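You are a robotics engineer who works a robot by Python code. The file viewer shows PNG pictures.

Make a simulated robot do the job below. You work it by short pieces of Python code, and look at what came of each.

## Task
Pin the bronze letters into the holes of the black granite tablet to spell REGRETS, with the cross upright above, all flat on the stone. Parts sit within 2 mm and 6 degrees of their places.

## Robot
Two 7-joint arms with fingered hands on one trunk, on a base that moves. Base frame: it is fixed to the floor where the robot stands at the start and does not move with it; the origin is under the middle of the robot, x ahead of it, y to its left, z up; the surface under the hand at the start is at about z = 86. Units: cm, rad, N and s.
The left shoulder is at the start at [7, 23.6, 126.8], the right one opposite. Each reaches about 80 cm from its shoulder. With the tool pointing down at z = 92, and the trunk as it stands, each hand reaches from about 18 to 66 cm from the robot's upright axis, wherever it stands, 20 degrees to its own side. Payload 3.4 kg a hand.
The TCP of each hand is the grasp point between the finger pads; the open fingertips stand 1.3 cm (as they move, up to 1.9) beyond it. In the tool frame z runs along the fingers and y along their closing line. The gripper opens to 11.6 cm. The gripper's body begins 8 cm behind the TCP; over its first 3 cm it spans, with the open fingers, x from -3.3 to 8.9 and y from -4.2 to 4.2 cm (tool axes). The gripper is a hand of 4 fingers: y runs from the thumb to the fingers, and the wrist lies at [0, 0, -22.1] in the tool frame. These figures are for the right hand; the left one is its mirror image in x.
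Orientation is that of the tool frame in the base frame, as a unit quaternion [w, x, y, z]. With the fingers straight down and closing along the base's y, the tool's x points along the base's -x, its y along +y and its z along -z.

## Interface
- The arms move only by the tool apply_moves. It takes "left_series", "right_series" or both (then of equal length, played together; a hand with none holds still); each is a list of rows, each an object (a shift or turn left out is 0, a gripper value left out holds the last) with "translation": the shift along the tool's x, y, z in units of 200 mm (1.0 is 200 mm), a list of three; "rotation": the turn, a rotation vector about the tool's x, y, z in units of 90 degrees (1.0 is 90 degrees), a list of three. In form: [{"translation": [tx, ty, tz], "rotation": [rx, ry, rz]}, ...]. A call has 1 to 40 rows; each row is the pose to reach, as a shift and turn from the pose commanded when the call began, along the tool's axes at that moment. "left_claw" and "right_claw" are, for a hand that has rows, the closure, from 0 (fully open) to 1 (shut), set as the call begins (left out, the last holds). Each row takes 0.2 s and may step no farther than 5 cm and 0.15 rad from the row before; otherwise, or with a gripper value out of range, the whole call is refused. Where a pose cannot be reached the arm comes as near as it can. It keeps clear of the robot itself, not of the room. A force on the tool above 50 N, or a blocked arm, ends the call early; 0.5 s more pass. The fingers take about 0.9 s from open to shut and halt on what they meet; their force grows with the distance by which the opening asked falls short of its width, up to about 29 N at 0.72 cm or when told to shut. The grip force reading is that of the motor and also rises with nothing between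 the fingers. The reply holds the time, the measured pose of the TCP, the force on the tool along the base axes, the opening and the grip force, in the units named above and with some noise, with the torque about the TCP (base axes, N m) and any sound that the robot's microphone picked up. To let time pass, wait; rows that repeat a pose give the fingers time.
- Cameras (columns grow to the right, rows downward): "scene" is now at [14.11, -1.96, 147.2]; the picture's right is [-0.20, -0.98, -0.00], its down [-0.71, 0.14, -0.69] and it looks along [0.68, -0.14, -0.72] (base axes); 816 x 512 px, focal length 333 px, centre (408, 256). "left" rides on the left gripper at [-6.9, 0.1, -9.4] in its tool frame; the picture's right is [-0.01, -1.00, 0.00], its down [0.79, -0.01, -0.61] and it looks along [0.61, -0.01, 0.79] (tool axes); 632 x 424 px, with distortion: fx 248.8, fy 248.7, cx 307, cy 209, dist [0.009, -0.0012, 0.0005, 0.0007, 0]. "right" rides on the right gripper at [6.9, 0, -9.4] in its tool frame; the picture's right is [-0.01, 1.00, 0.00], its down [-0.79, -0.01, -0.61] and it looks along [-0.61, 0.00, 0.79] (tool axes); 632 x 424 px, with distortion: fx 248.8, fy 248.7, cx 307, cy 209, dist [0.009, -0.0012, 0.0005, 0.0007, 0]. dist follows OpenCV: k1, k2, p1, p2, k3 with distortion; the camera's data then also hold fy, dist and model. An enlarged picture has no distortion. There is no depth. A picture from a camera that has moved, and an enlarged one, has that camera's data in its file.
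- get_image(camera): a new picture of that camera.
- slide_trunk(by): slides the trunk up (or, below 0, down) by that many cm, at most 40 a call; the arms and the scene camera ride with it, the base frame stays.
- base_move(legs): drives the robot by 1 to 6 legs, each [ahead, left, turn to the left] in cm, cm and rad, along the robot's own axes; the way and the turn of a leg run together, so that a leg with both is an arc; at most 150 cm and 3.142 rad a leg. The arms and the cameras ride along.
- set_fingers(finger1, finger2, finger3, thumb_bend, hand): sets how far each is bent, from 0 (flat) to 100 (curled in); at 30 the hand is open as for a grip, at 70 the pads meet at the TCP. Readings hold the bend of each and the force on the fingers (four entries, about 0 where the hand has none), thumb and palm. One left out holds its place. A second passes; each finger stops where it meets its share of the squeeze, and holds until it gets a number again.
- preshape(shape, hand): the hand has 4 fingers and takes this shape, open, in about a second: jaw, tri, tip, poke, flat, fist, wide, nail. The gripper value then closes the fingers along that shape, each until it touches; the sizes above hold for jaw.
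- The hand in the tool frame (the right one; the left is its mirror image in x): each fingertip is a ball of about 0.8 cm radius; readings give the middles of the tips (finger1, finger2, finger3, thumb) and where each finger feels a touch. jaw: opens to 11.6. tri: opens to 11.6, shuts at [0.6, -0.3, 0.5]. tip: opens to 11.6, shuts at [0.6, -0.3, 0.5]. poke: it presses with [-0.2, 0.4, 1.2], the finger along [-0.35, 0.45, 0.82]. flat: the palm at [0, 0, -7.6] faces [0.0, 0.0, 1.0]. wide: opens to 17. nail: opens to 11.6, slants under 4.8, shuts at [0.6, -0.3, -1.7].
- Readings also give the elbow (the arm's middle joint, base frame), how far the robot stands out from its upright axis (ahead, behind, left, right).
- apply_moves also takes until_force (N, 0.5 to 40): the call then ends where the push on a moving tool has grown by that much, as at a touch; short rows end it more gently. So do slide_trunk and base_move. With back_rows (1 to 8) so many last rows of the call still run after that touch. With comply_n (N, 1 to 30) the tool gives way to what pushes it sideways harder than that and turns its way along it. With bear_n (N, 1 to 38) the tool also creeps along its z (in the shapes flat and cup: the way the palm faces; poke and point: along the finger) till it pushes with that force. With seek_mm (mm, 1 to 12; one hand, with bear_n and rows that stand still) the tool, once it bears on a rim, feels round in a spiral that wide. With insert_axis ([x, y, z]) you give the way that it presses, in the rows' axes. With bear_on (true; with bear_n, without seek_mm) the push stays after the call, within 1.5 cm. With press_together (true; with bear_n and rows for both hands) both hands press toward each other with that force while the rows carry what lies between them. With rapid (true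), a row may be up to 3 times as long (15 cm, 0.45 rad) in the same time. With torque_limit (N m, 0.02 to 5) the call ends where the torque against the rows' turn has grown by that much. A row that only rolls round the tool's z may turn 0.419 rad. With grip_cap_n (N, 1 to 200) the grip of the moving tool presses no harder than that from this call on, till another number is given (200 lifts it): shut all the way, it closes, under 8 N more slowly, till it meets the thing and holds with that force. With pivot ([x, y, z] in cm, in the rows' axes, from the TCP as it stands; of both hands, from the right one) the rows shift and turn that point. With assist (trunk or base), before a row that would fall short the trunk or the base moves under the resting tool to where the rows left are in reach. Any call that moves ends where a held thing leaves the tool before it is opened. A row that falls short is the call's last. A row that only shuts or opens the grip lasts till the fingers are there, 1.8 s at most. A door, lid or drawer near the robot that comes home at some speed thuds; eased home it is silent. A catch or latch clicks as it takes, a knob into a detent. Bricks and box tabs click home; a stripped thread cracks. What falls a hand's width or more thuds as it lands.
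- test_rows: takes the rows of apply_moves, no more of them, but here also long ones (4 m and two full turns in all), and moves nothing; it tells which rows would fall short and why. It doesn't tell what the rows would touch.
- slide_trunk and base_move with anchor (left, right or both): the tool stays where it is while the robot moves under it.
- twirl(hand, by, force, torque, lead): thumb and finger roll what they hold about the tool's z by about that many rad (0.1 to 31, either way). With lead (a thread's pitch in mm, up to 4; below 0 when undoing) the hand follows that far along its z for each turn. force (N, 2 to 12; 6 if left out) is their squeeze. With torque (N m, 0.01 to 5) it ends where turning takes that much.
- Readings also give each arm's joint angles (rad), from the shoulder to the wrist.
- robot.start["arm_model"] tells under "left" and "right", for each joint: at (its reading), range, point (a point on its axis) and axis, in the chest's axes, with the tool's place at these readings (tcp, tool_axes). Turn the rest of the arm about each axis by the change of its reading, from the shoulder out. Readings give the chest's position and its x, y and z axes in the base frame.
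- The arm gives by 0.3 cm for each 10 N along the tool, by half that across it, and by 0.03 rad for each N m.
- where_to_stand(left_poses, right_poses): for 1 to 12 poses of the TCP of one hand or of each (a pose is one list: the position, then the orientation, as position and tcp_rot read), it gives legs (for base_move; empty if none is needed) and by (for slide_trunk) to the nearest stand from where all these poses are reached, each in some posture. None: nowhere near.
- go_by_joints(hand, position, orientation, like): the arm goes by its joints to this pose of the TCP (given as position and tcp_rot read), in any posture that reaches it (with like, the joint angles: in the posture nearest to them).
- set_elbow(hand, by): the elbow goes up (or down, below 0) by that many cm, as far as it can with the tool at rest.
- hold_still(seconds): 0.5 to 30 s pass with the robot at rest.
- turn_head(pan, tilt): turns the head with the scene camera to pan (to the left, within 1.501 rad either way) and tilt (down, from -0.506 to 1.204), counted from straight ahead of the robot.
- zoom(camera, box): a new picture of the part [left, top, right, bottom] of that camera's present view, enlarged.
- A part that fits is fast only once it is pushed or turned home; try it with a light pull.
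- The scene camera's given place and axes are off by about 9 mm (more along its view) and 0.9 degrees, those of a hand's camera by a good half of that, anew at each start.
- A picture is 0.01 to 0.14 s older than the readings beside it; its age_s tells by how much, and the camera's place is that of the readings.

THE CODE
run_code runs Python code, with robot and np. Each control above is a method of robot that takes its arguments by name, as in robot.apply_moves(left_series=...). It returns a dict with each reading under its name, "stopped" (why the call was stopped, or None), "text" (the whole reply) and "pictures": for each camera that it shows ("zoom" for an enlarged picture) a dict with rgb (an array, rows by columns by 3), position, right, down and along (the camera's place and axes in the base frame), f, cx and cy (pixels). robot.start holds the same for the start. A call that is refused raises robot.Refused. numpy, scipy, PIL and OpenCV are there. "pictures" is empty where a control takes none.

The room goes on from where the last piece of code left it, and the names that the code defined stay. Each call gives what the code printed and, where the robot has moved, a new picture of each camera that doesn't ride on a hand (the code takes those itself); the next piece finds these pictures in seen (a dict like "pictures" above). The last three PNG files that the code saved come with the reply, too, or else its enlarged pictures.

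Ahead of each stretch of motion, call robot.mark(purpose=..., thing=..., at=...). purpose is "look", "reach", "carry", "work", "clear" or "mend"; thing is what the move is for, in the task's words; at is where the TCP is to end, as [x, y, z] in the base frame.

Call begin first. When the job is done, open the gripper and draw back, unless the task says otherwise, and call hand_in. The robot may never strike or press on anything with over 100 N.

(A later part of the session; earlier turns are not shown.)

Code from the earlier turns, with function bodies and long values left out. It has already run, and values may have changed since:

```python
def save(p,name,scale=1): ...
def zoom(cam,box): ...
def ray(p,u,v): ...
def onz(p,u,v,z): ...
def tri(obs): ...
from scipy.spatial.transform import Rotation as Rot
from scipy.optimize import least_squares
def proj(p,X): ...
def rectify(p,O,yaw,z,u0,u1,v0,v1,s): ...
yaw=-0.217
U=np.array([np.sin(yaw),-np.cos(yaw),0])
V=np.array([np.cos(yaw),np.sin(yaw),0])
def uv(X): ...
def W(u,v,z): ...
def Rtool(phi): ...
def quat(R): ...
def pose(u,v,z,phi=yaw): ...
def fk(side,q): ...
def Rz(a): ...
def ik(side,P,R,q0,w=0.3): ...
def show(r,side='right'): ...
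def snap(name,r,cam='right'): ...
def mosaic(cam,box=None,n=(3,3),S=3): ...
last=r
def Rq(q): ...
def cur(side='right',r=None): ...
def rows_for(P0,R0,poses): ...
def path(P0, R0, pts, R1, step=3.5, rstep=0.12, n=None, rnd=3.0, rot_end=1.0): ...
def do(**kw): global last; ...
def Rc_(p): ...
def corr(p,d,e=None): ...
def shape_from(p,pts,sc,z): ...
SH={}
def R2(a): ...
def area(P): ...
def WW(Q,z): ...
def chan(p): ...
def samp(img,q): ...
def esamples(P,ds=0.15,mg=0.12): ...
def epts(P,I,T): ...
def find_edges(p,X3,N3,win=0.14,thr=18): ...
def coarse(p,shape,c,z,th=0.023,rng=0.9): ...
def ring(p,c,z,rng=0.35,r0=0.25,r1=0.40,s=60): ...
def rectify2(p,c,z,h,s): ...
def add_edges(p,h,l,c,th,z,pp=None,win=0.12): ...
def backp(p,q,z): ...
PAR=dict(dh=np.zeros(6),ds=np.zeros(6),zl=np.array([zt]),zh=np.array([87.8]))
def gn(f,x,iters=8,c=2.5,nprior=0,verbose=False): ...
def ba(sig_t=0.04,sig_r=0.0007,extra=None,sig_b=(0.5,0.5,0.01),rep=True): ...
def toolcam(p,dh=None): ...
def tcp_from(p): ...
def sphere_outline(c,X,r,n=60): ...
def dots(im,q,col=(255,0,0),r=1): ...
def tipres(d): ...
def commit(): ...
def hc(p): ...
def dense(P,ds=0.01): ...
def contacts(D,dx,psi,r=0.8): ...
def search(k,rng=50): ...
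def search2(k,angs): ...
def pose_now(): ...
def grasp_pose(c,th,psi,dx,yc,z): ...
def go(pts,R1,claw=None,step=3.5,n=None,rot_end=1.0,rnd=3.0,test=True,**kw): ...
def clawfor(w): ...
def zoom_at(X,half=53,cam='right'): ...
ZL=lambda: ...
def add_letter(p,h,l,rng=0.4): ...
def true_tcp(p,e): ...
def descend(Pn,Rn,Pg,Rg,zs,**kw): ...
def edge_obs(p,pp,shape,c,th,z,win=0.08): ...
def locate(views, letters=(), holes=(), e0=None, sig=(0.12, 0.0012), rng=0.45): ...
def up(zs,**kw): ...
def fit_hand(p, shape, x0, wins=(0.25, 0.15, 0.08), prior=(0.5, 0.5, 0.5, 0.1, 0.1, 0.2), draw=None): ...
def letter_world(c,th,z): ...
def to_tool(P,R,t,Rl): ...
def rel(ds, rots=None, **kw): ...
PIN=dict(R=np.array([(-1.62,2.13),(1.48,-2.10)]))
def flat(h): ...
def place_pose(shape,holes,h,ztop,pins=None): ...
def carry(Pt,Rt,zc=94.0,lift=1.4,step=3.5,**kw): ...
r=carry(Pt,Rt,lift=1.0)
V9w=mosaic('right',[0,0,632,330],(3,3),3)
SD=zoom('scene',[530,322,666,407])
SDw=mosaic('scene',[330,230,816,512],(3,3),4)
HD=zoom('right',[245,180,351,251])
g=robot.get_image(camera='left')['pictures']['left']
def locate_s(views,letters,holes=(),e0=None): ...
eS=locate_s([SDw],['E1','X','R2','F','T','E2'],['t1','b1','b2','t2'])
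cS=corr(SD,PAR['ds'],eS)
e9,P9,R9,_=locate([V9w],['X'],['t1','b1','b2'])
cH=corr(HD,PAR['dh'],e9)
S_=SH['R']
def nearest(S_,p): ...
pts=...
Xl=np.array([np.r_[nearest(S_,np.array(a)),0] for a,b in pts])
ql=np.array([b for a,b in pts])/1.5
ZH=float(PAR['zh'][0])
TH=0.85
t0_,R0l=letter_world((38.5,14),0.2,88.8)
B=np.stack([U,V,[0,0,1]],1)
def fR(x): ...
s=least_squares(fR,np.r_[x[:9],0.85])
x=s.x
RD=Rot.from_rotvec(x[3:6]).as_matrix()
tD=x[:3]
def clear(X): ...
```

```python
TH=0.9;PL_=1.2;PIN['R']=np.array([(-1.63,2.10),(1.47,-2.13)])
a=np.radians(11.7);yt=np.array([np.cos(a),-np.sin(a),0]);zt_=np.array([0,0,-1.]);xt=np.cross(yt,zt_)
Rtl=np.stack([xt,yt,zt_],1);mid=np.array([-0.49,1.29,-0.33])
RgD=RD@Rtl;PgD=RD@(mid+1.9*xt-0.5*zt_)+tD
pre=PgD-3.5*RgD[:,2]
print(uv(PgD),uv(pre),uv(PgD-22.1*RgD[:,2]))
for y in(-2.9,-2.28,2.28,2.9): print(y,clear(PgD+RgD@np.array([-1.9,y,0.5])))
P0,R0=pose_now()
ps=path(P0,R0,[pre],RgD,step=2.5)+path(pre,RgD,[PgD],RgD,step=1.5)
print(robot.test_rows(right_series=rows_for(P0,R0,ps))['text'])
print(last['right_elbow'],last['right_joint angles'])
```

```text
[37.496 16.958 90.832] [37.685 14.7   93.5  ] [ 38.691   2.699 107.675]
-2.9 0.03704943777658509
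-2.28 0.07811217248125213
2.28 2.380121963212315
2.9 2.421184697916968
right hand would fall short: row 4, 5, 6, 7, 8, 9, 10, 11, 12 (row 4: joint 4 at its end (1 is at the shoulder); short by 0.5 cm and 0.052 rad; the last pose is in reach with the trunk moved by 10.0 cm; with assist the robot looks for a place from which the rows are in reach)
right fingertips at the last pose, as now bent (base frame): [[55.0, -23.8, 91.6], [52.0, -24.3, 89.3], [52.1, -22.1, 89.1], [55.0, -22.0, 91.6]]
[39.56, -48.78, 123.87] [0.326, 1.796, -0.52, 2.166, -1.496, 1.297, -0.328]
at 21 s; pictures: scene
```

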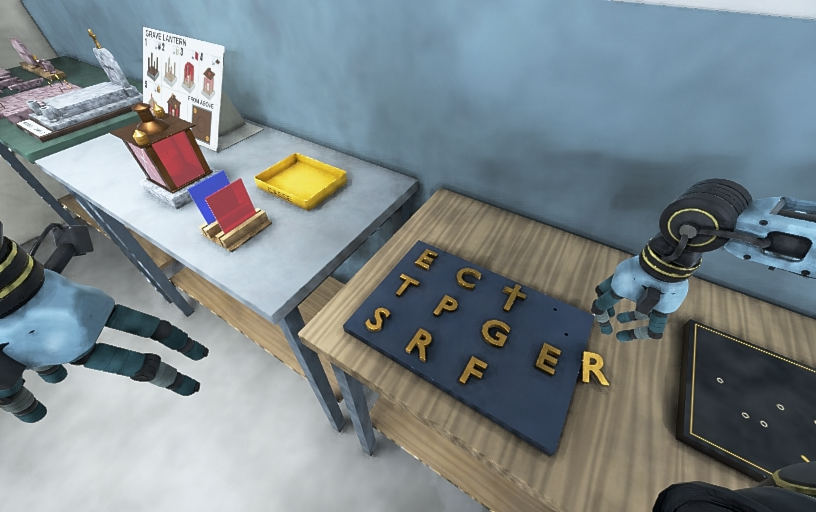

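```python
C=np.array([6.85,-9.42,118.8]);Rch=Rz(0.548)
q=np.array(last['right_joint angles'])
for dz in(10,12,14,16):
    for nm,P in(('pre',pre),('g',PgD),('lift',PgD+[0,0,3])):
        qq,e=ik('right',Rch.T@(P-C-[0,0,dz]),Rch.T@RgD,q,w=0.2);print(dz,nm,qq.round(2),round(e,2),uv(Rch@fk('right',qq)[2][3]+C+[0,0,dz]).round(0))
```

```text
10 pre [ 1.64  1.21 -2.52  2.46 -2.81  1.51  0.64] 3.29 [ 57.  15. 127.]
10 g [-1.1   2.52  0.01  2.43 -2.81  1.19  1.25] 1.46 [ 44.  16. 136.]
10 lift [ 1.72  1.35 -2.52  2.46 -2.81  1.44  0.48] 2.7 [ 60.  13. 128.]
12 pre [ 1.61  1.17 -2.52  2.44 -2.81  1.51  0.68] 3.44 [ 56.  15. 129.]
12 g [-1.1   2.52  0.    2.4  -2.81  1.13  1.25] 2.93 [ 44.  16. 138.]
12 lift [ 1.66  1.27 -2.52  2.41 -2.81  1.42  0.56] 3.1 [ 58.  14. 129.]
14 pre [ 1.55  1.08 -2.52  2.37 -2.81  1.5   0.75] 3.74 [ 54.  16. 130.]
14 g [ 1.52  1.05 -2.52  2.24 -2.81  1.38  0.74] 3.88 [ 53.  16. 130.]
14 lift [ 1.6   1.18 -2.52  2.35 -2.81  1.41  0.64] 3.46 [ 56.  15. 131.]
16 pre [ 1.49  1.01 -2.52  2.3  -2.81  1.48  0.81] 3.99 [ 52.  16. 131.]
16 g [ 1.46  0.98 -2.52  2.17 -2.81  1.37  0.8 ] 4.1 [ 51.  16. 131.]
16 lift [ 1.55  1.09 -2.52  2.28 -2.81  1.39  0.71] 3.76 [ 54.  16. 132.]
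at 21 s; pictures: none, as the robot has not moved
```

```python
for du,dv in((0,-10),(0,-14),(0,-18),(8,-14),(-8,-14)):
    C2=C+du*U+dv*V;qq=q.copy()
    for nm,P,R in(('pre',pre,RgD),('g',PgD,RgD),('lift',PgD+[0,0,4],RgD),('place',W(56.7,24.5,91),Rtool(yaw+np.radians(79)))):
        qq,e=ik('right',Rch.T@(P-C2),Rch.T@R,qq,w=0.2);print(du,dv,nm,qq.round(2),round(e,2),uv(Rch@fk('right',qq)[2][3]+C2).round(0))
print(robot.where_to_stand(right_poses=[[*map(float,P),*quat(RgD)] for P in (pre,PgD,PgD+[0,0,4])])['text'])
```

```text
0 -10 pre [ 0.26  1.82 -0.71  2.46 -2.52  1.19  0.15] 0.92 [ 65.  -1. 124.]
0 -10 g [ 0.22  1.75 -0.74  2.38 -2.61  1.15  0.15] 0.0 [ 65.  -1. 122.]
0 -10 lift [ 0.3   1.86 -0.69  2.44 -2.46  1.14  0.11] 0.0 [ 66.  -2. 125.]
0 -10 place [ 0.56  1.82 -0.97  1.49 -1.31  1.2  -0.92] 0.01 [ 67.  -2. 123.]
0 -14 pre [ 0.28  1.81 -0.71  2.36 -2.49  1.11  0.08] 0.0 [ 66.  -5. 124.]
0 -14 g [ 0.25  1.7  -0.72  2.24 -2.55  1.09  0.03] 0.0 [ 65.  -4. 121.]
0 -14 lift [ 0.31  1.8  -0.67  2.29 -2.41  1.1  -0.02] 0.0 [ 66.  -5. 124.]
0 -14 place [ 0.42  1.64 -0.7   1.24 -1.41  1.33 -1.  ] 0.01 [ 65.  -4. 120.]
0 -18 pre [ 0.26  1.75 -0.65  2.22 -2.44  1.06 -0.05] 0.0 [ 65.  -9. 123.]
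0 -18 g [ 0.24  1.63 -0.65  2.09 -2.5   1.05 -0.12] 0.0 [ 65.  -8. 119.]
0 -18 lift [ 0.29  1.72 -0.61  2.14 -2.37  1.07 -0.16] 0.0 [ 65.  -8. 122.]
0 -18 place [ 0.58  1.34 -0.45  0.93 -1.81  1.57 -1.14] 0.01 [ 61.  -6. 114.]
8 -14 pre [-0.66  2.16  0.2   2.23 -2.32  1.06  0.39] 0.01 [ 63.  -0. 130.]
8 -14 g [-0.79  2.19  0.24  2.12 -2.37  0.99  0.42] 0.0 [ 61.   1. 128.]
8 -14 lift [-0.62  2.16  0.2   2.17 -2.26  1.02  0.3 ] 0.0 [ 63.  -1. 130.]
8 -14 place [-0.73  1.74  0.38  1.31 -1.35  1.27 -0.82] 0.01 [ 70.  -2. 121.]
-8 -14 pre [ 0.53  2.1  -1.13  2.41 -2.57  0.8   0.1 ] 0.01 [ 60. -11. 129.]
-8 -14 g [ 0.5   1.98 -1.14  2.29 -2.62  0.8   0.1 ] 0.0 [ 60.  -9. 127.]
-8 -14 lift [ 0.52  2.09 -1.05  2.34 -2.45  0.78  0.  ] 0.0 [ 60. -10. 129.]
-8 -14 place [ 0.72  1.69 -1.08  1.08 -1.31  1.31 -1.24] 0.01 [ 58.  -5. 120.]
legs: []
by: 20.0
at 21 s; pictures: scene
```

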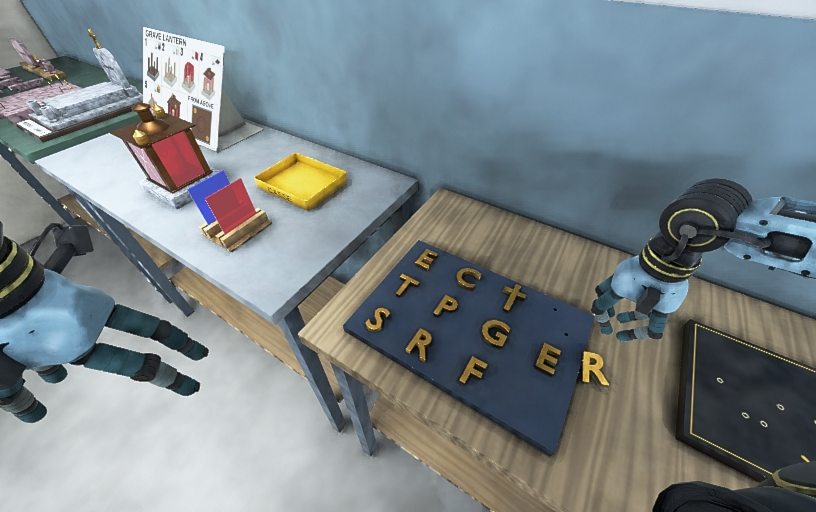

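```python
robot.mark(purpose='mend',thing='bronze letter R',at=[float(x) for x in PgD])
d=Rch.T@(-14*V)
last=r=robot.base_move(legs=[[float(d[0]),float(d[1]),0.0]]);show(r);print(r['robot x, y, heading'])
r=go([pre],RgD,claw=clawfor(4.4),step=2.5)
V10=mosaic('right',[0,0,632,340],(3,3),3);save(V10,'a.png',0.7)
```

```text
t 23.2 stop None | pos [43.41, -21.84, 93.79] uv [38.56  6.87 93.79] q [-0.001, 0.995, -0.103, 0.002] F [-0.7, 1.0, -0.4] M [-0.03, 0.01, -0.01] w 0.0 gf 20.0
   tips [[1.88, 0.48, 0.48], [-1.88, 0.65, 0.47], [-1.88, -0.32, 0.4], [1.82, -0.47, 0.37]] ff [0.1, 0.0, 0.0, 0.1, 0.0, 0.0] bend [71.0, 71.0, 72.0, 70.0] j [0.326, 1.801, -0.525, 2.168, -1.496, 1.29, -0.328] elb [25.7, -45.58, 123.92]
[-6.84, -6.34, 0.548]
t 25.3 stop None | pos [51.24, -22.64, 93.58] uv [37.66 14.69 93.58] q [0.041, 0.939, -0.015, 0.342] F [-0.3, -0.2, 0.3] M [0.02, 0.03, 0.0] w 4.38 gf 0.1
   tips [[1.82, 3.07, 0.58], [-1.97, 3.05, 0.48], [-1.85, -3.11, 0.46], [1.85, -3.06, 0.55]] ff [0.1, 0.1, 0.0, 0.0, 0.0, 0.0] bend [55.0, 55.0, 54.0, 55.0] j [0.225, 1.838, -0.651, 2.372, -2.48, 1.103, 0.096] elb [25.94, -45.56, 124.88]
   extra {"right joints allow a turn about the tool's z of": [2.967, -3.84]}
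   cam-tcp uv [37.744 14.648 93.597] err [ 0.059 -0.052  0.098] rot err [-0.05  0.11  0.02]
at 25 s; pictures: scene, a.png
```

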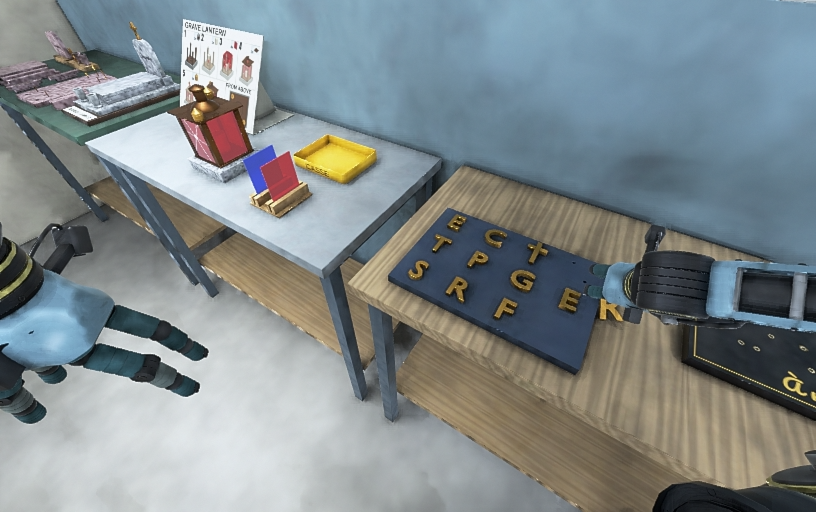

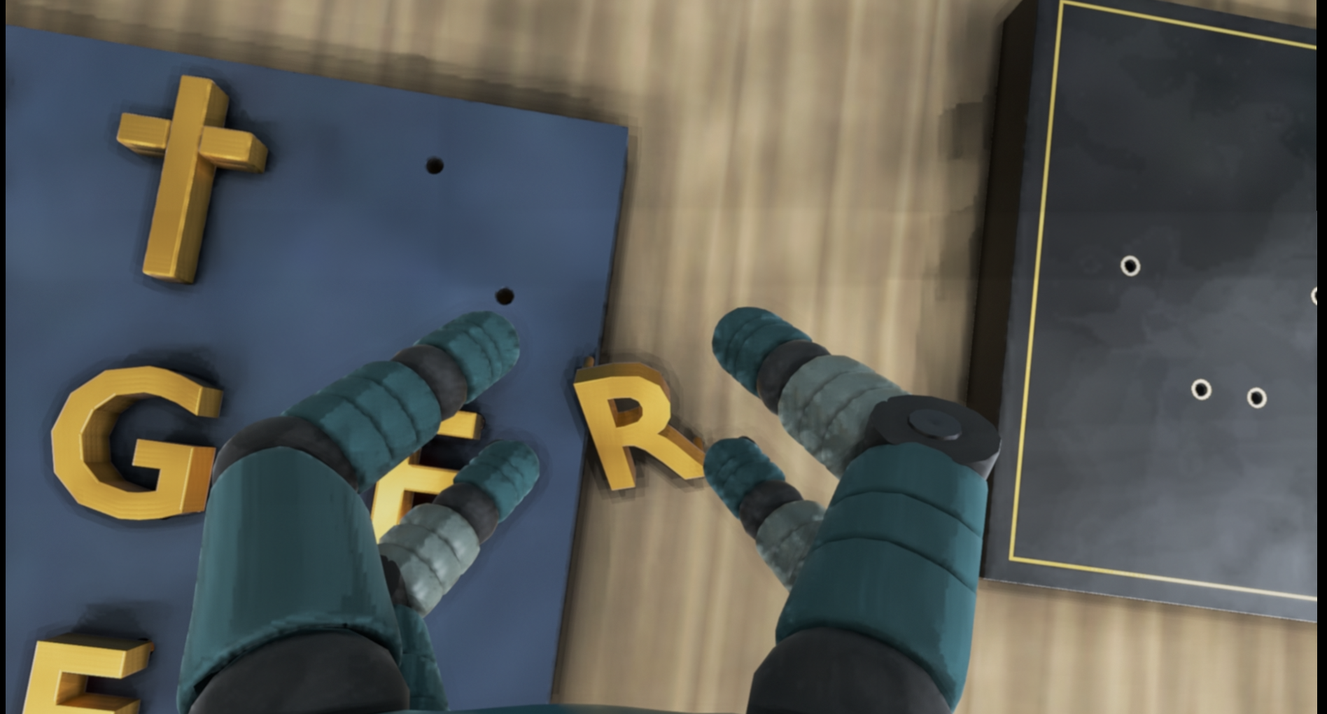

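```python
e10,P10,R10,_=locate([V10],['X','E1','F'],['t1','b1','b2'])
Z10=zoom('right',[245,150,365,245])
x0=to_tool(P10,R10,tD,RD);print(x0[0],np.degrees(x0[1][:2,2]),np.degrees(np.arctan2(x0[1][1,0],x0[1][0,0])))
h10=fit_hand(Z10,'R',x0,wins=(0.2,0.12,0.08),prior=(0.2,0.2,0.15,0.03,0.03,0.1),draw='a.png')
tD2=P10+R10@h10[0];RD2=R10@h10[1]
RgD2=RD2@Rtl;PgD2=RD2@(mid+1.9*xt-0.5*zt_)+tD2
print(uv(PgD2),uv(PgD),Rot.from_matrix(RgD2@R10.T).as_rotvec(degrees=True))
for y in(-3.1,-2.28): print(y,clear(PgD2+RgD2@np.array([-1.9,y,0.5])))
```

```text
locate [('X', 193), ('E1', 65), ('F', 88)] ['t1', 'b1', 'b2'] e [-0.012  0.013  0.041  0.001 -0.002 -0.001] rms 0.19 tcp [37.72  14.655 93.639] sd [0.012 0.015 0.005]
[-3.115  0.705  3.806] [0.017 0.022] 78.27711020336045
in hand R n 241 med err 0.004 t [-3.185  0.721  3.922] normal tilt [-1.   -1.05] yaw 78.21 sd [0.018 0.003 0.025 0.003 0.003 0.002]
[37.512 16.953 90.727] [37.496 16.958 90.832] [-0.916 -0.992 -0.537]
-3.1 -0.14638397233146638
-2.28 -0.0798585533907954
at 25 s; pictures: a.png
```

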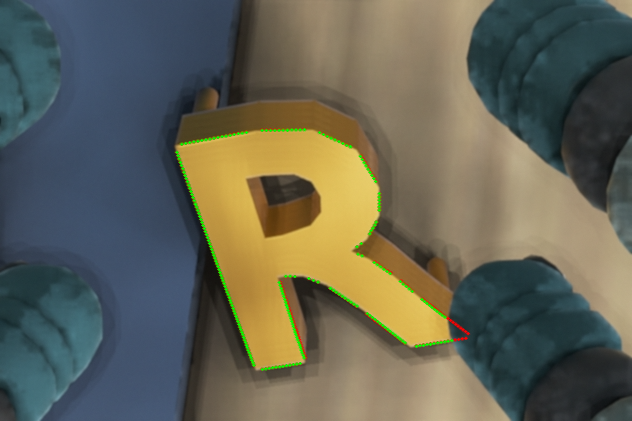

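```python
mid=np.array([-0.48,1.50,-0.30])
PgD2=RD2@(mid+1.9*xt-0.5*zt_)+tD2
for y in(-3.1,-2.28): print(y,clear(PgD2+RgD2@np.array([-1.9,y,0.5])))
poses=[(PgD2-d*RgD2[:,2],RgD2) for d in(3.1,2.5,1.9,1.4,0.95,0.6,0.35,0.15,0.05,0,0)]
r=do(right_series=rows_for(P10,R10,poses),until_force=3)
Z11=zoom('right',[235,190,385,291])
x0=to_tool(PgD2,RgD2,tD2,RD2)
h11=fit_hand(Z11,'R',x0,wins=(0.25,0.12,0.08),prior=(0.2,0.2,0.15,0.03,0.03,0.1),draw='a.png');print(x0[0])
for y in (-3.05,3.05): print('tip in letter frame',h11[1].T@(np.array([-1.9,y,0.5])-h11[0]))
```

```text
-3.1 0.009951949542266858
-2.28 0.07647736848293785
t 27.8 stop None | pos [53.62, -22.66, 90.91] uv [37.17 17.02 90.91] q [0.05, 0.936, -0.017, 0.349] F [0.3, -0.8, 0.4] M [0.0, 0.0, -0.01] w 4.38 gf 0.1
   tips [[1.82, 3.07, 0.58], [-1.97, 3.05, 0.48], [-1.85, -3.11, 0.46], [1.85, -3.06, 0.55]] ff [0.0, 0.1, 0.3, 0.1, 0.0, 0.0] bend [55.0, 55.0, 54.0, 55.0] j [0.175, 1.681, -0.63, 2.248, -2.578, 1.138, 0.035] elb [27.2, -45.2, 120.63]
   extra {'right_touch': [None, None, [-2.26, -3.26, 1.41], None], "right joints allow a turn about the tool's z of": [2.967, -3.84]}
in hand R n 254 med err 0.004 t [-3.305  0.961  0.227] normal tilt [-0.03 -0.13] yaw 78.30 sd [0.018 0.003 0.018 0.002 0.002 0.002]
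[-3.271  0.774  0.2  ]
tip in letter frame [-3.643  2.189 -0.265]
tip in letter frame [ 2.33   0.952 -0.279]
at 28 s; pictures: scene, a.png
```

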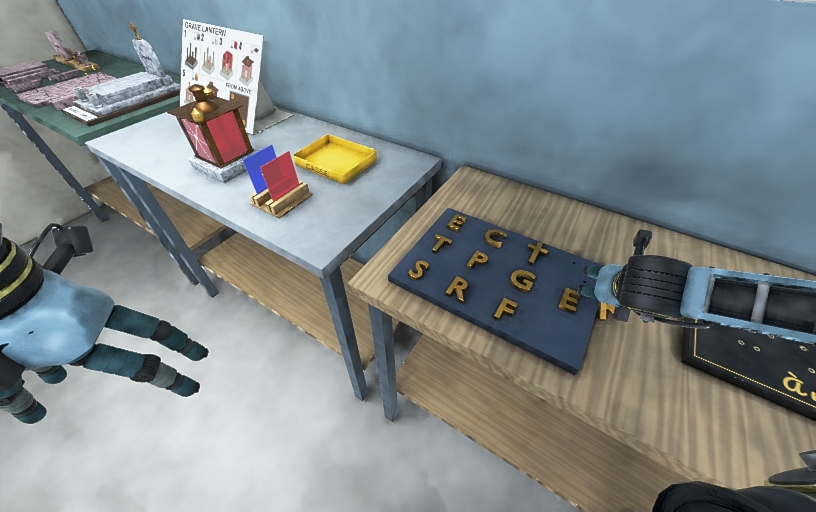

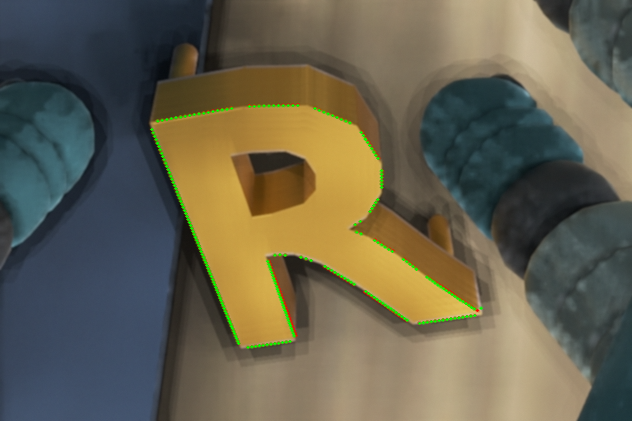

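```python
P0,R0=pose_now()
r=rel([R0[:,1]*0.18+np.array([0,0,0.03])])
last=r=robot.set_fingers(finger2=70,finger3=70,hand='right');show(r)
Z12=zoom('right',[235,190,385,291])
h12=fit_hand(Z12,'R',(h11[0]-[0,0.18,0],h11[1]),wins=(0.3,0.15,0.08),prior=(0.3,0.3,0.3,0.1,0.1,0.1),draw='a.png')
for i in(1,2): print('tip in letter frame',h12[1].T@(np.array(r['right_fingertips'][i])-h12[0]))
```

```text
t 28.4 stop None | pos [53.67, -22.84, 91.01] uv [37.33 17.11 91.01] q [0.05, 0.936, -0.017, 0.349] F [0.0, -0.2, 0.3] M [0.0, -0.03, 0.02] w 4.38 gf 0.0
   tips [[1.82, 3.07, 0.58], [-1.97, 3.05, 0.48], [-1.85, -3.11, 0.46], [1.85, -3.06, 0.55]] ff [0.0, 0.1, 0.0, 0.0, 0.0, 0.0] bend [55.0, 55.0, 54.0, 55.0] j [0.175, 1.695, -0.634, 2.251, -2.574, 1.129, 0.04] elb [27.1, -45.15, 120.69]
   extra {"right joints allow a turn about the tool's z of": [2.967, -3.84]}
t 29.5 stop None | pos [53.64, -22.83, 91.05] uv [37.33 17.08 91.05] q [0.049, 0.936, -0.016, 0.35] F [-0.4, 0.7, 2.5] M [-0.02, -0.01, 0.01] w 4.48 gf 4.3
   tips [[1.82, 3.07, 0.58], [-1.9, 1.98, 0.7], [-1.84, -2.11, 0.68], [1.85, -3.06, 0.55]] ff [0.0, 4.2, 4.1, 0.0, 0.1, 0.0] bend [55.0, 61.0, 61.0, 55.0] j [0.176, 1.695, -0.634, 2.253, -2.573, 1.131, 0.04] elb [27.1, -45.15, 120.69]
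   extra {'left_mean force': [-0.03, -0.18, -0.38], 'right_mean force': [0.07, 0.03, 0.49], 'right_touch': [None, [-2.04, 1.53, 0.67], [-1.75, -1.5, 0.68], None]}
in hand R n 223 med err 0.004 t [-3.325  0.804  0.396] normal tilt [-0.03 -0.5 ] yaw 78.91 sd [0.021 0.004 0.022 0.003 0.003 0.002]
tip in letter frame [ 1.426  1.173 -0.315]
tip in letter frame [-2.576  2.018 -0.259]
at 30 s; pictures: scene, a.png
```

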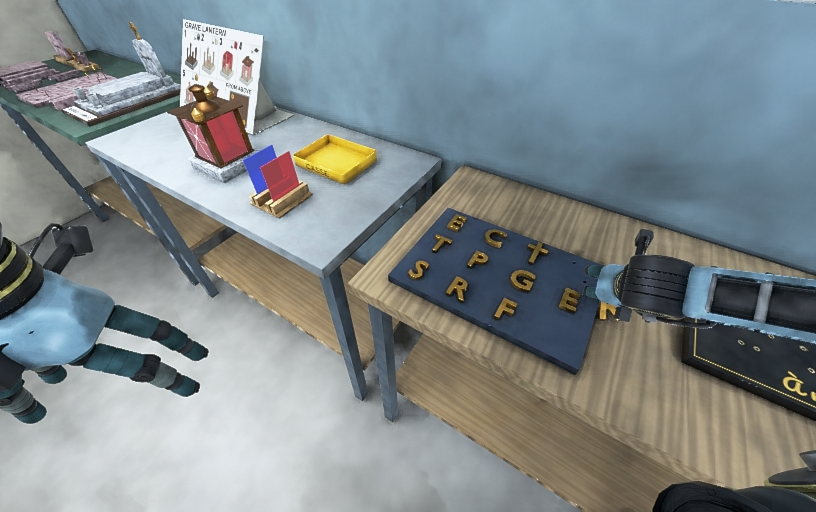

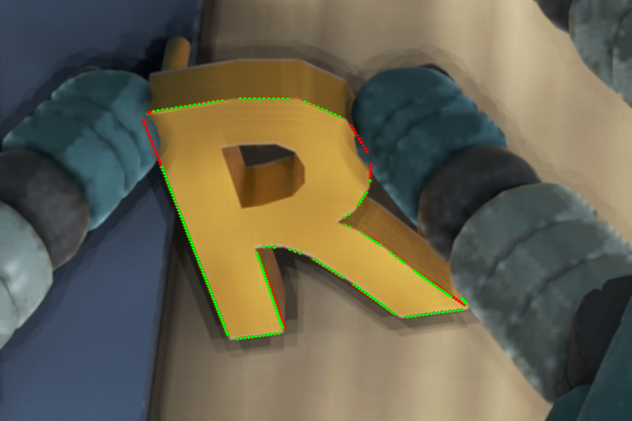

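```python
robot.mark(purpose='carry',thing='bronze letter R',at=[float(x) for x in W(57,24.8,90)])
r=rel([[0,0,0.2],[0,0,0.55],[0,0,1.0],[0,0,1.3],[0,0,1.3]])
Z13=zoom('right',[235,190,385,291])
h13=fit_hand(Z13,'R',h12,wins=(0.3,0.15,0.08),prior=(0.3,0.3,0.3,0.2,0.2,0.1),draw='a.png')
```

```text
t 30.9 stop None | pos [53.54, -23.07, 92.1] uv [37.58 17.03 92.1 ] q [0.049, 0.936, -0.016, 0.35] F [0.2, 0.1, 0.4] M [-0.02, -0.02, 0.0] w 4.48 gf 2.6
   tips [[1.82, 3.07, 0.58], [-1.9, 1.85, 0.7], [-1.94, -1.91, 0.66], [1.85, -3.06, 0.55]] ff [0.0, 3.1, 3.0, 0.0, 0.0, 0.1] bend [55.0, 62.0, 62.0, 55.0] j [0.194, 1.738, -0.627, 2.272, -2.531, 1.122, 0.038] elb [26.9, -45.25, 121.9]
   extra {'right_touch': [None, [-2.3, 1.41, 0.86], [-1.9, -1.12, 0.66], None], "right joints allow a turn about the tool's z of": [2.967, -3.84]}
in hand R n 66 med err 0.012 t [-2.406  0.864 -0.427] normal tilt [-2.15 13.9 ] yaw 89.00 sd [0.079 0.011 0.078 0.025 0.012 0.011]
at 31 s; pictures: scene, a.png
```

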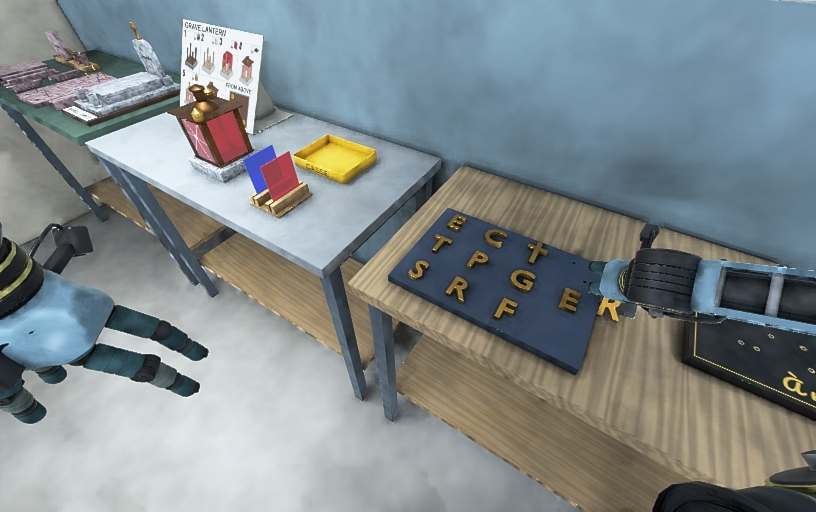

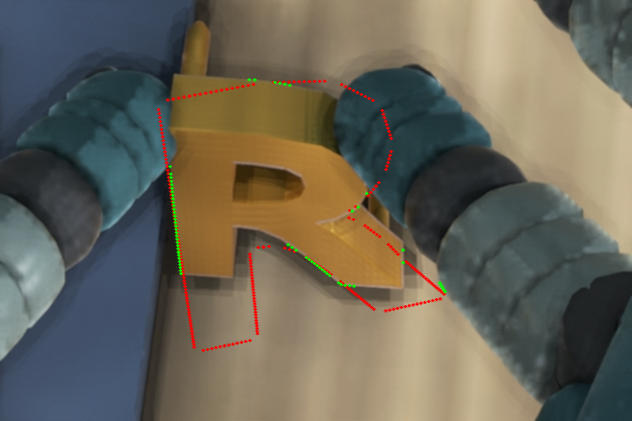

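```python
Z13b=zoom('right',[255,190,361,261]);save(Z13b,'b.png',2)
def pnp_tool(p,pts,x0,sc=1):
    c=toolcam(p);X=np.array([np.r_[nearest(S_,np.array(a[:2])),a[2] if len(a)>2 else 0] for a,b in pts]);q=np.array([b for a,b in pts])/sc
    f=lambda x:(proj(c,X@(Rot.from_rotvec(x[3:]).as_matrix()@x0[1]).T+x0[0]+x[:3])-q).ravel()
    s=least_squares(f,np.zeros(6));print(s.fun.round(1));return x0[0]+s.x[:3],Rot.from_rotvec(s.x[3:]).as_matrix()@x0[1]
x0=pnp_tool(Z13,[((-1.92,2.4),(170,129)),((-1.92,2.4,-0.9),(174,73)),((-1.92,-2.34),(182,275)),((-0.99,-2.34),(234,277)),((1.92,-2.34),(403,289)),((0.82,-2.34),(337,286)),((-1.0,-0.38),(235,226)),((0.28,-0.1),(317,222))],(h12[0],Rot.from_rotvec([0,0.4,0]).as_matrix()@h12[1]))
h13=fit_hand(Z13b,'R',x0,wins=(0.15,0.1,0.08),prior=(0.1,0.1,0.1,0.03,0.03,0.03),draw='a.png')
print(x0[0],np.degrees(x0[1][:2,2]))
for i in(1,2): print('tip in letter frame',x0[1].T@(np.array(r['right_fingertips'][i])-x0[0]),h13[1].T@(np.array(r['right_fingertips'][i])-h13[0]))
V13=mosaic('right',[0,0,632,340],(3,3),3)
e13,P13,R13,_=locate([V13],['X','E1','F'],['t1','b1','b2'])
def report(t,R):
    print('origin',uv(t),'axes',(B.T@R).T.round(3).tolist())
    for n,p in dict(pin1=[-1.63,2.1,-2.1],pin2=[1.47,-2.13,-2.1],footL=[-1.93,-2.35,-TH],footR=[-0.99,-2.35,-TH],TL=[-1.93,2.4,0],leg=[1.93,-2.35,-TH]).items(): print(n,uv(R@np.array(p)+t),end='; ')
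    print()
report(P13+R13@x0[0],R13@x0[1])
save(zoom_at(W(38.7,15,88.5),68,'scene'),'c.png',1.5)
```

```text
[-1.5 -1.2  1.8  0.9 -1.1 -0.2  0.4  1.3 -1.1 -0.5  2.  -1.4 -0.6  0.   0.   1.1]
in hand R n 192 med err 0.005 t [-3.962  0.527  1.06 ] normal tilt [-17.77  -2.73] yaw 94.64 sd [0.021 0.004 0.021 0.002 0.001 0.002]
[-4.096  0.519  1.199] [-17.409  -2.281]
tip in letter frame [ 1.141  2.341 -0.245] [ 1.16   2.158 -0.361]
tip in letter frame [-2.6    2.019 -0.045] [-2.582  1.871 -0.132]
locate [('X', 193), ('E1', 45)] ['t1', 'b1', 'b2'] e [-0.092  0.044 -0.009  0.002 -0.    -0.   ] rms 0.16 tcp [37.562 16.995 92.276] sd [0.018 0.028 0.008]
origin [38.712 14.846 88.734] axes [[0.996, 0.077, 0.035], [-0.069, 0.509, 0.858], [0.048, -0.857, 0.513]]
pin1 [36.842 17.591 89.403]; pin2 [40.223 15.675 85.882]; footL [36.908 14.274 86.19 ]; footR [37.845 14.346 86.222]; TL [36.623 15.92  90.726]; leg [40.754 14.57  86.324];
at 31 s; pictures: b.png, a.png, c.png
```

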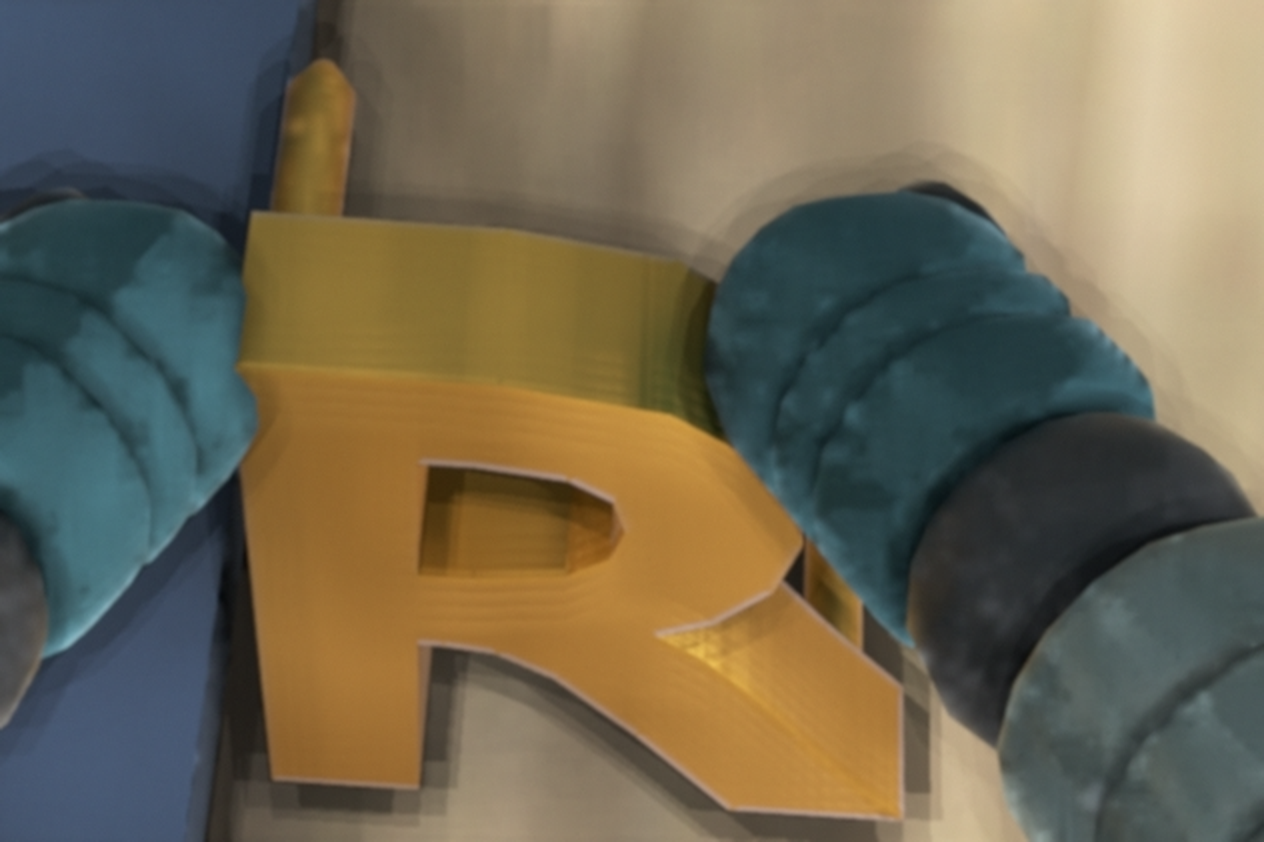

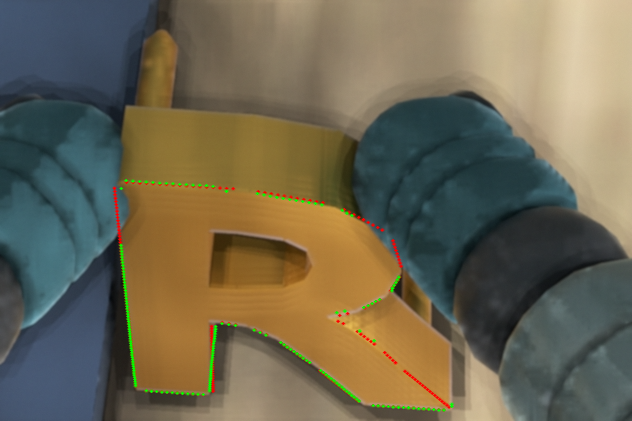

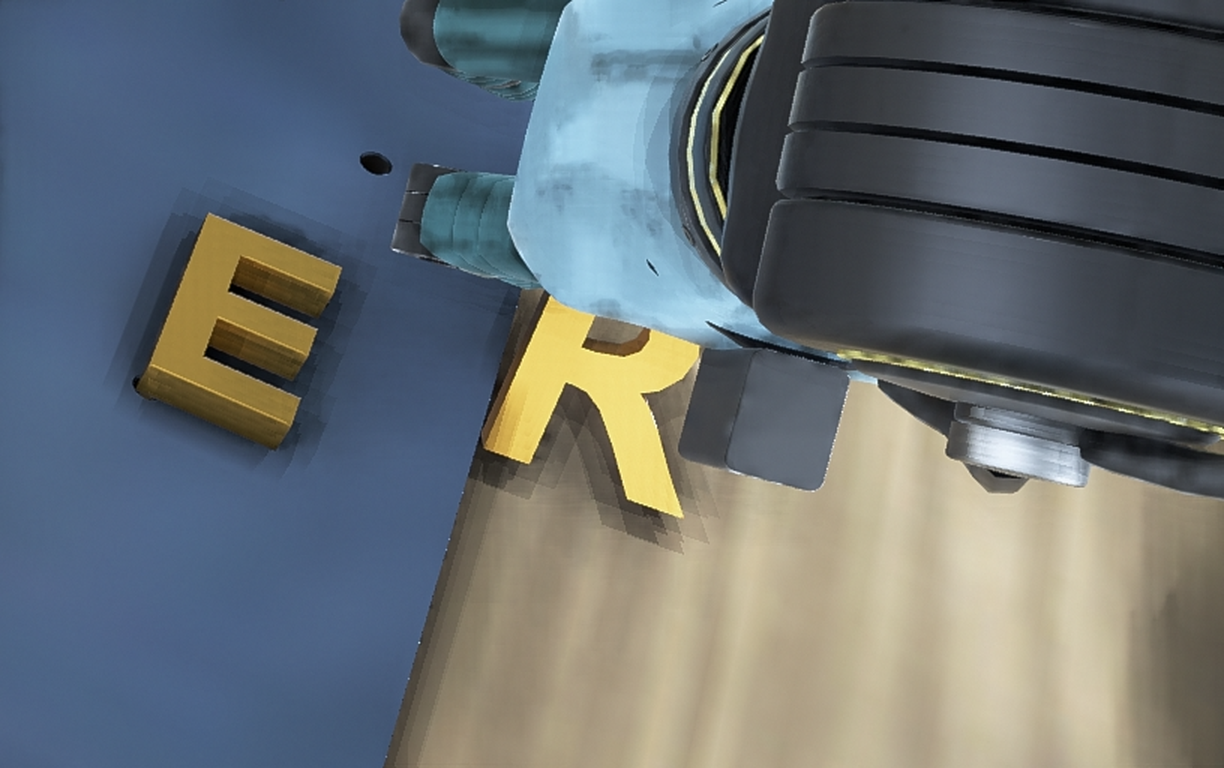

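```python
tl,Rl=P13+R13@h13[0],R13@h13[1];report(tl,Rl)
ZT=ZH-2.0
sup=np.array([[-1.63,2.1,-2.1],[1.47,-2.13,-2.1],[-1.92,-2.34,-0.9]])
Sw=sup@Rl.T+tl;ax=Sw[1]-Sw[2];ax/=np.linalg.norm(ax)
def rotabout(a): return Rot.from_rotvec(ax*a).as_matrix()
angs=np.linspace(0,-1.2,241);zz=[(rotabout(a)@(Sw[0]-Sw[2])+Sw[2])[2] for a in angs];a_end=angs[np.argmin(np.abs(np.array(zz)-(ZT+0.15)))];print(a_end,min(zz))
poses=[]
for s_,k in [(0.6,0),(1.6,0),(2.8,0.08),(3.8,0.22),(4.5,0.40),(4.9,0.58),(5.0,0.75),(5.0,0.89),(5.0,0.97),(5.0,1.0)]:
    Q=rotabout(a_end*k);poses.append((Q@(P13-Sw[2])+Sw[2]+s_*U,Q@R13))
for P,R in poses: print(uv(P).round(1),[round(clear(P+R@np.array(t)),2) for t in r['right_fingertips']],(B.T@R[:,2]).round(2))
rows=rows_for(P13,R13,poses);print(robot.test_rows(right_series=rows)['text'])
```

```text
origin [38.703 14.854 88.927] axes [[0.996, 0.075, 0.046], [-0.078, 0.502, 0.861], [0.041, -0.862, 0.506]]
pin1 [36.829 17.596 89.598]; pin2 [40.246 15.704 86.098]; footL [36.926 14.305 86.358]; footR [37.863 14.375 86.402]; TL [36.593 15.915 90.905]; leg [40.771 14.594 86.537]; 
-0.81 84.64110690227972
[38.2 17.  92.3] [np.float64(5.9), np.float64(3.66), np.float64(1.35), np.float64(3.83)] [-0.04  0.66 -0.75]
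[39.2 17.  92.3] [np.float64(6.29), np.float64(3.66), np.float64(1.58), np.float64(3.83)] [-0.04  0.66 -0.75]
[40.2 17.3 92.1] [np.float64(6.06), np.float64(3.6), np.float64(2.14), np.float64(3.52)] [-0.02  0.61 -0.79]
[40.9 17.9 91.8] [np.float64(5.61), np.float64(3.45), np.float64(2.65), np.float64(3.04)] [ 0.01  0.53 -0.85]
[41.3 18.6 91.3] [np.float64(4.89), np.float64(3.17), np.float64(2.62), np.float64(2.34)] [ 0.05  0.41 -0.91]
[41.4 19.2 90.6] [np.float64(4.06), np.float64(2.81), np.float64(2.18), np.float64(1.57)] [ 0.1   0.29 -0.95]
[41.2 19.7 89.9] [np.float64(3.17), np.float64(2.39), np.float64(1.7), np.float64(0.82)] [ 0.15  0.16 -0.97]
[41.  20.1 89.3] [np.float64(2.38), np.float64(2.01), np.float64(1.28), np.float64(0.45)] [ 0.19  0.06 -0.98]
[40.9 20.2 88.9] [np.float64(1.91), np.float64(1.77), np.float64(1.03), np.float64(0.38)] [ 0.22  0.01 -0.98]
[40.9 20.3 88.8] [np.float64(1.73), np.float64(1.68), np.float64(0.93), np.float64(0.36)] [ 0.23 -0.01 -0.97]
every row is in reach
right fingertips at the last pose, as now bent (base frame): [[58.4, -29.8, 88.6], [54.4, -29.0, 88.5], [54.0, -25.4, 87.7], [57.7, -23.9, 87.4]]
at 31 s; pictures: scene
```

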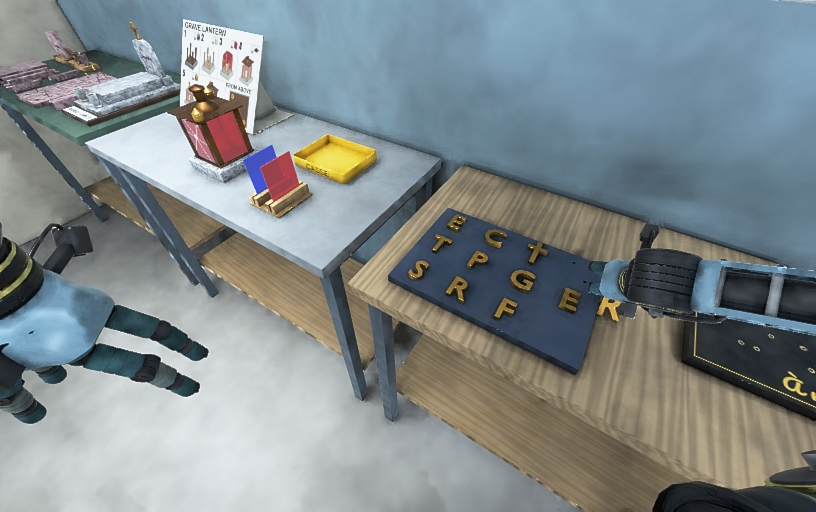

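```python
poses=[]
for s_,k in [(0.7,0),(1.8,0.02),(3.1,0.10),(4.3,0.23),(5.2,0.38),(5.7,0.54),(5.8,0.70),(5.8,0.84),(5.8,0.94),(5.8,0.99),(5.8,1.0)]:
    Q=rotabout(a_end*k);poses.append((Q@(P13-Sw[2])+Sw[2]+s_*U,Q@R13))
robot.mark(purpose='mend',thing='bronze letter R',at=[float(x) for x in poses[-1][0]])
r=do(right_series=rows_for(P13,R13,poses))
Z14=zoom('right',[235,170,385,271]);save(Z14,'a.png',2)
save(zoom_at(W(43.7,17,87.5),68,'scene'),'c.png',1.5)
```

```text
t 32.5 stop stopped in row 6 (right hand): the held thing left the tool; the commanded pose is now the measured one | pos [53.87, -26.8, 91.6] uv [41.16 18.16 91.6 ] q [0.066, 0.961, -0.001, 0.267] F [0.1, -0.3, -0.2] M [0.0, -0.02, -0.01] w 4.48 gf 0.2
   tips [[1.82, 3.07, 0.58], [-1.84, 0.95, 0.47], [-1.86, -1.14, 0.61], [1.85, -3.06, 0.55]] ff [0.0, 0.0, 0.0, 0.0, 0.1, 0.0] bend [55.0, 68.0, 68.0, 55.0] j [0.169, 1.864, -0.609, 2.162, -2.21, 0.977, -0.195] elb [26.07, -45.01, 125.37]
   extra {"right joints allow a turn about the tool's z of": [3.316, -3.491], 'stopped in row 6 (right hand)': 'the held thing left the tool; the commanded pose is now the measured one'}
at 32 s; pictures: scene, a.png, c.png
```

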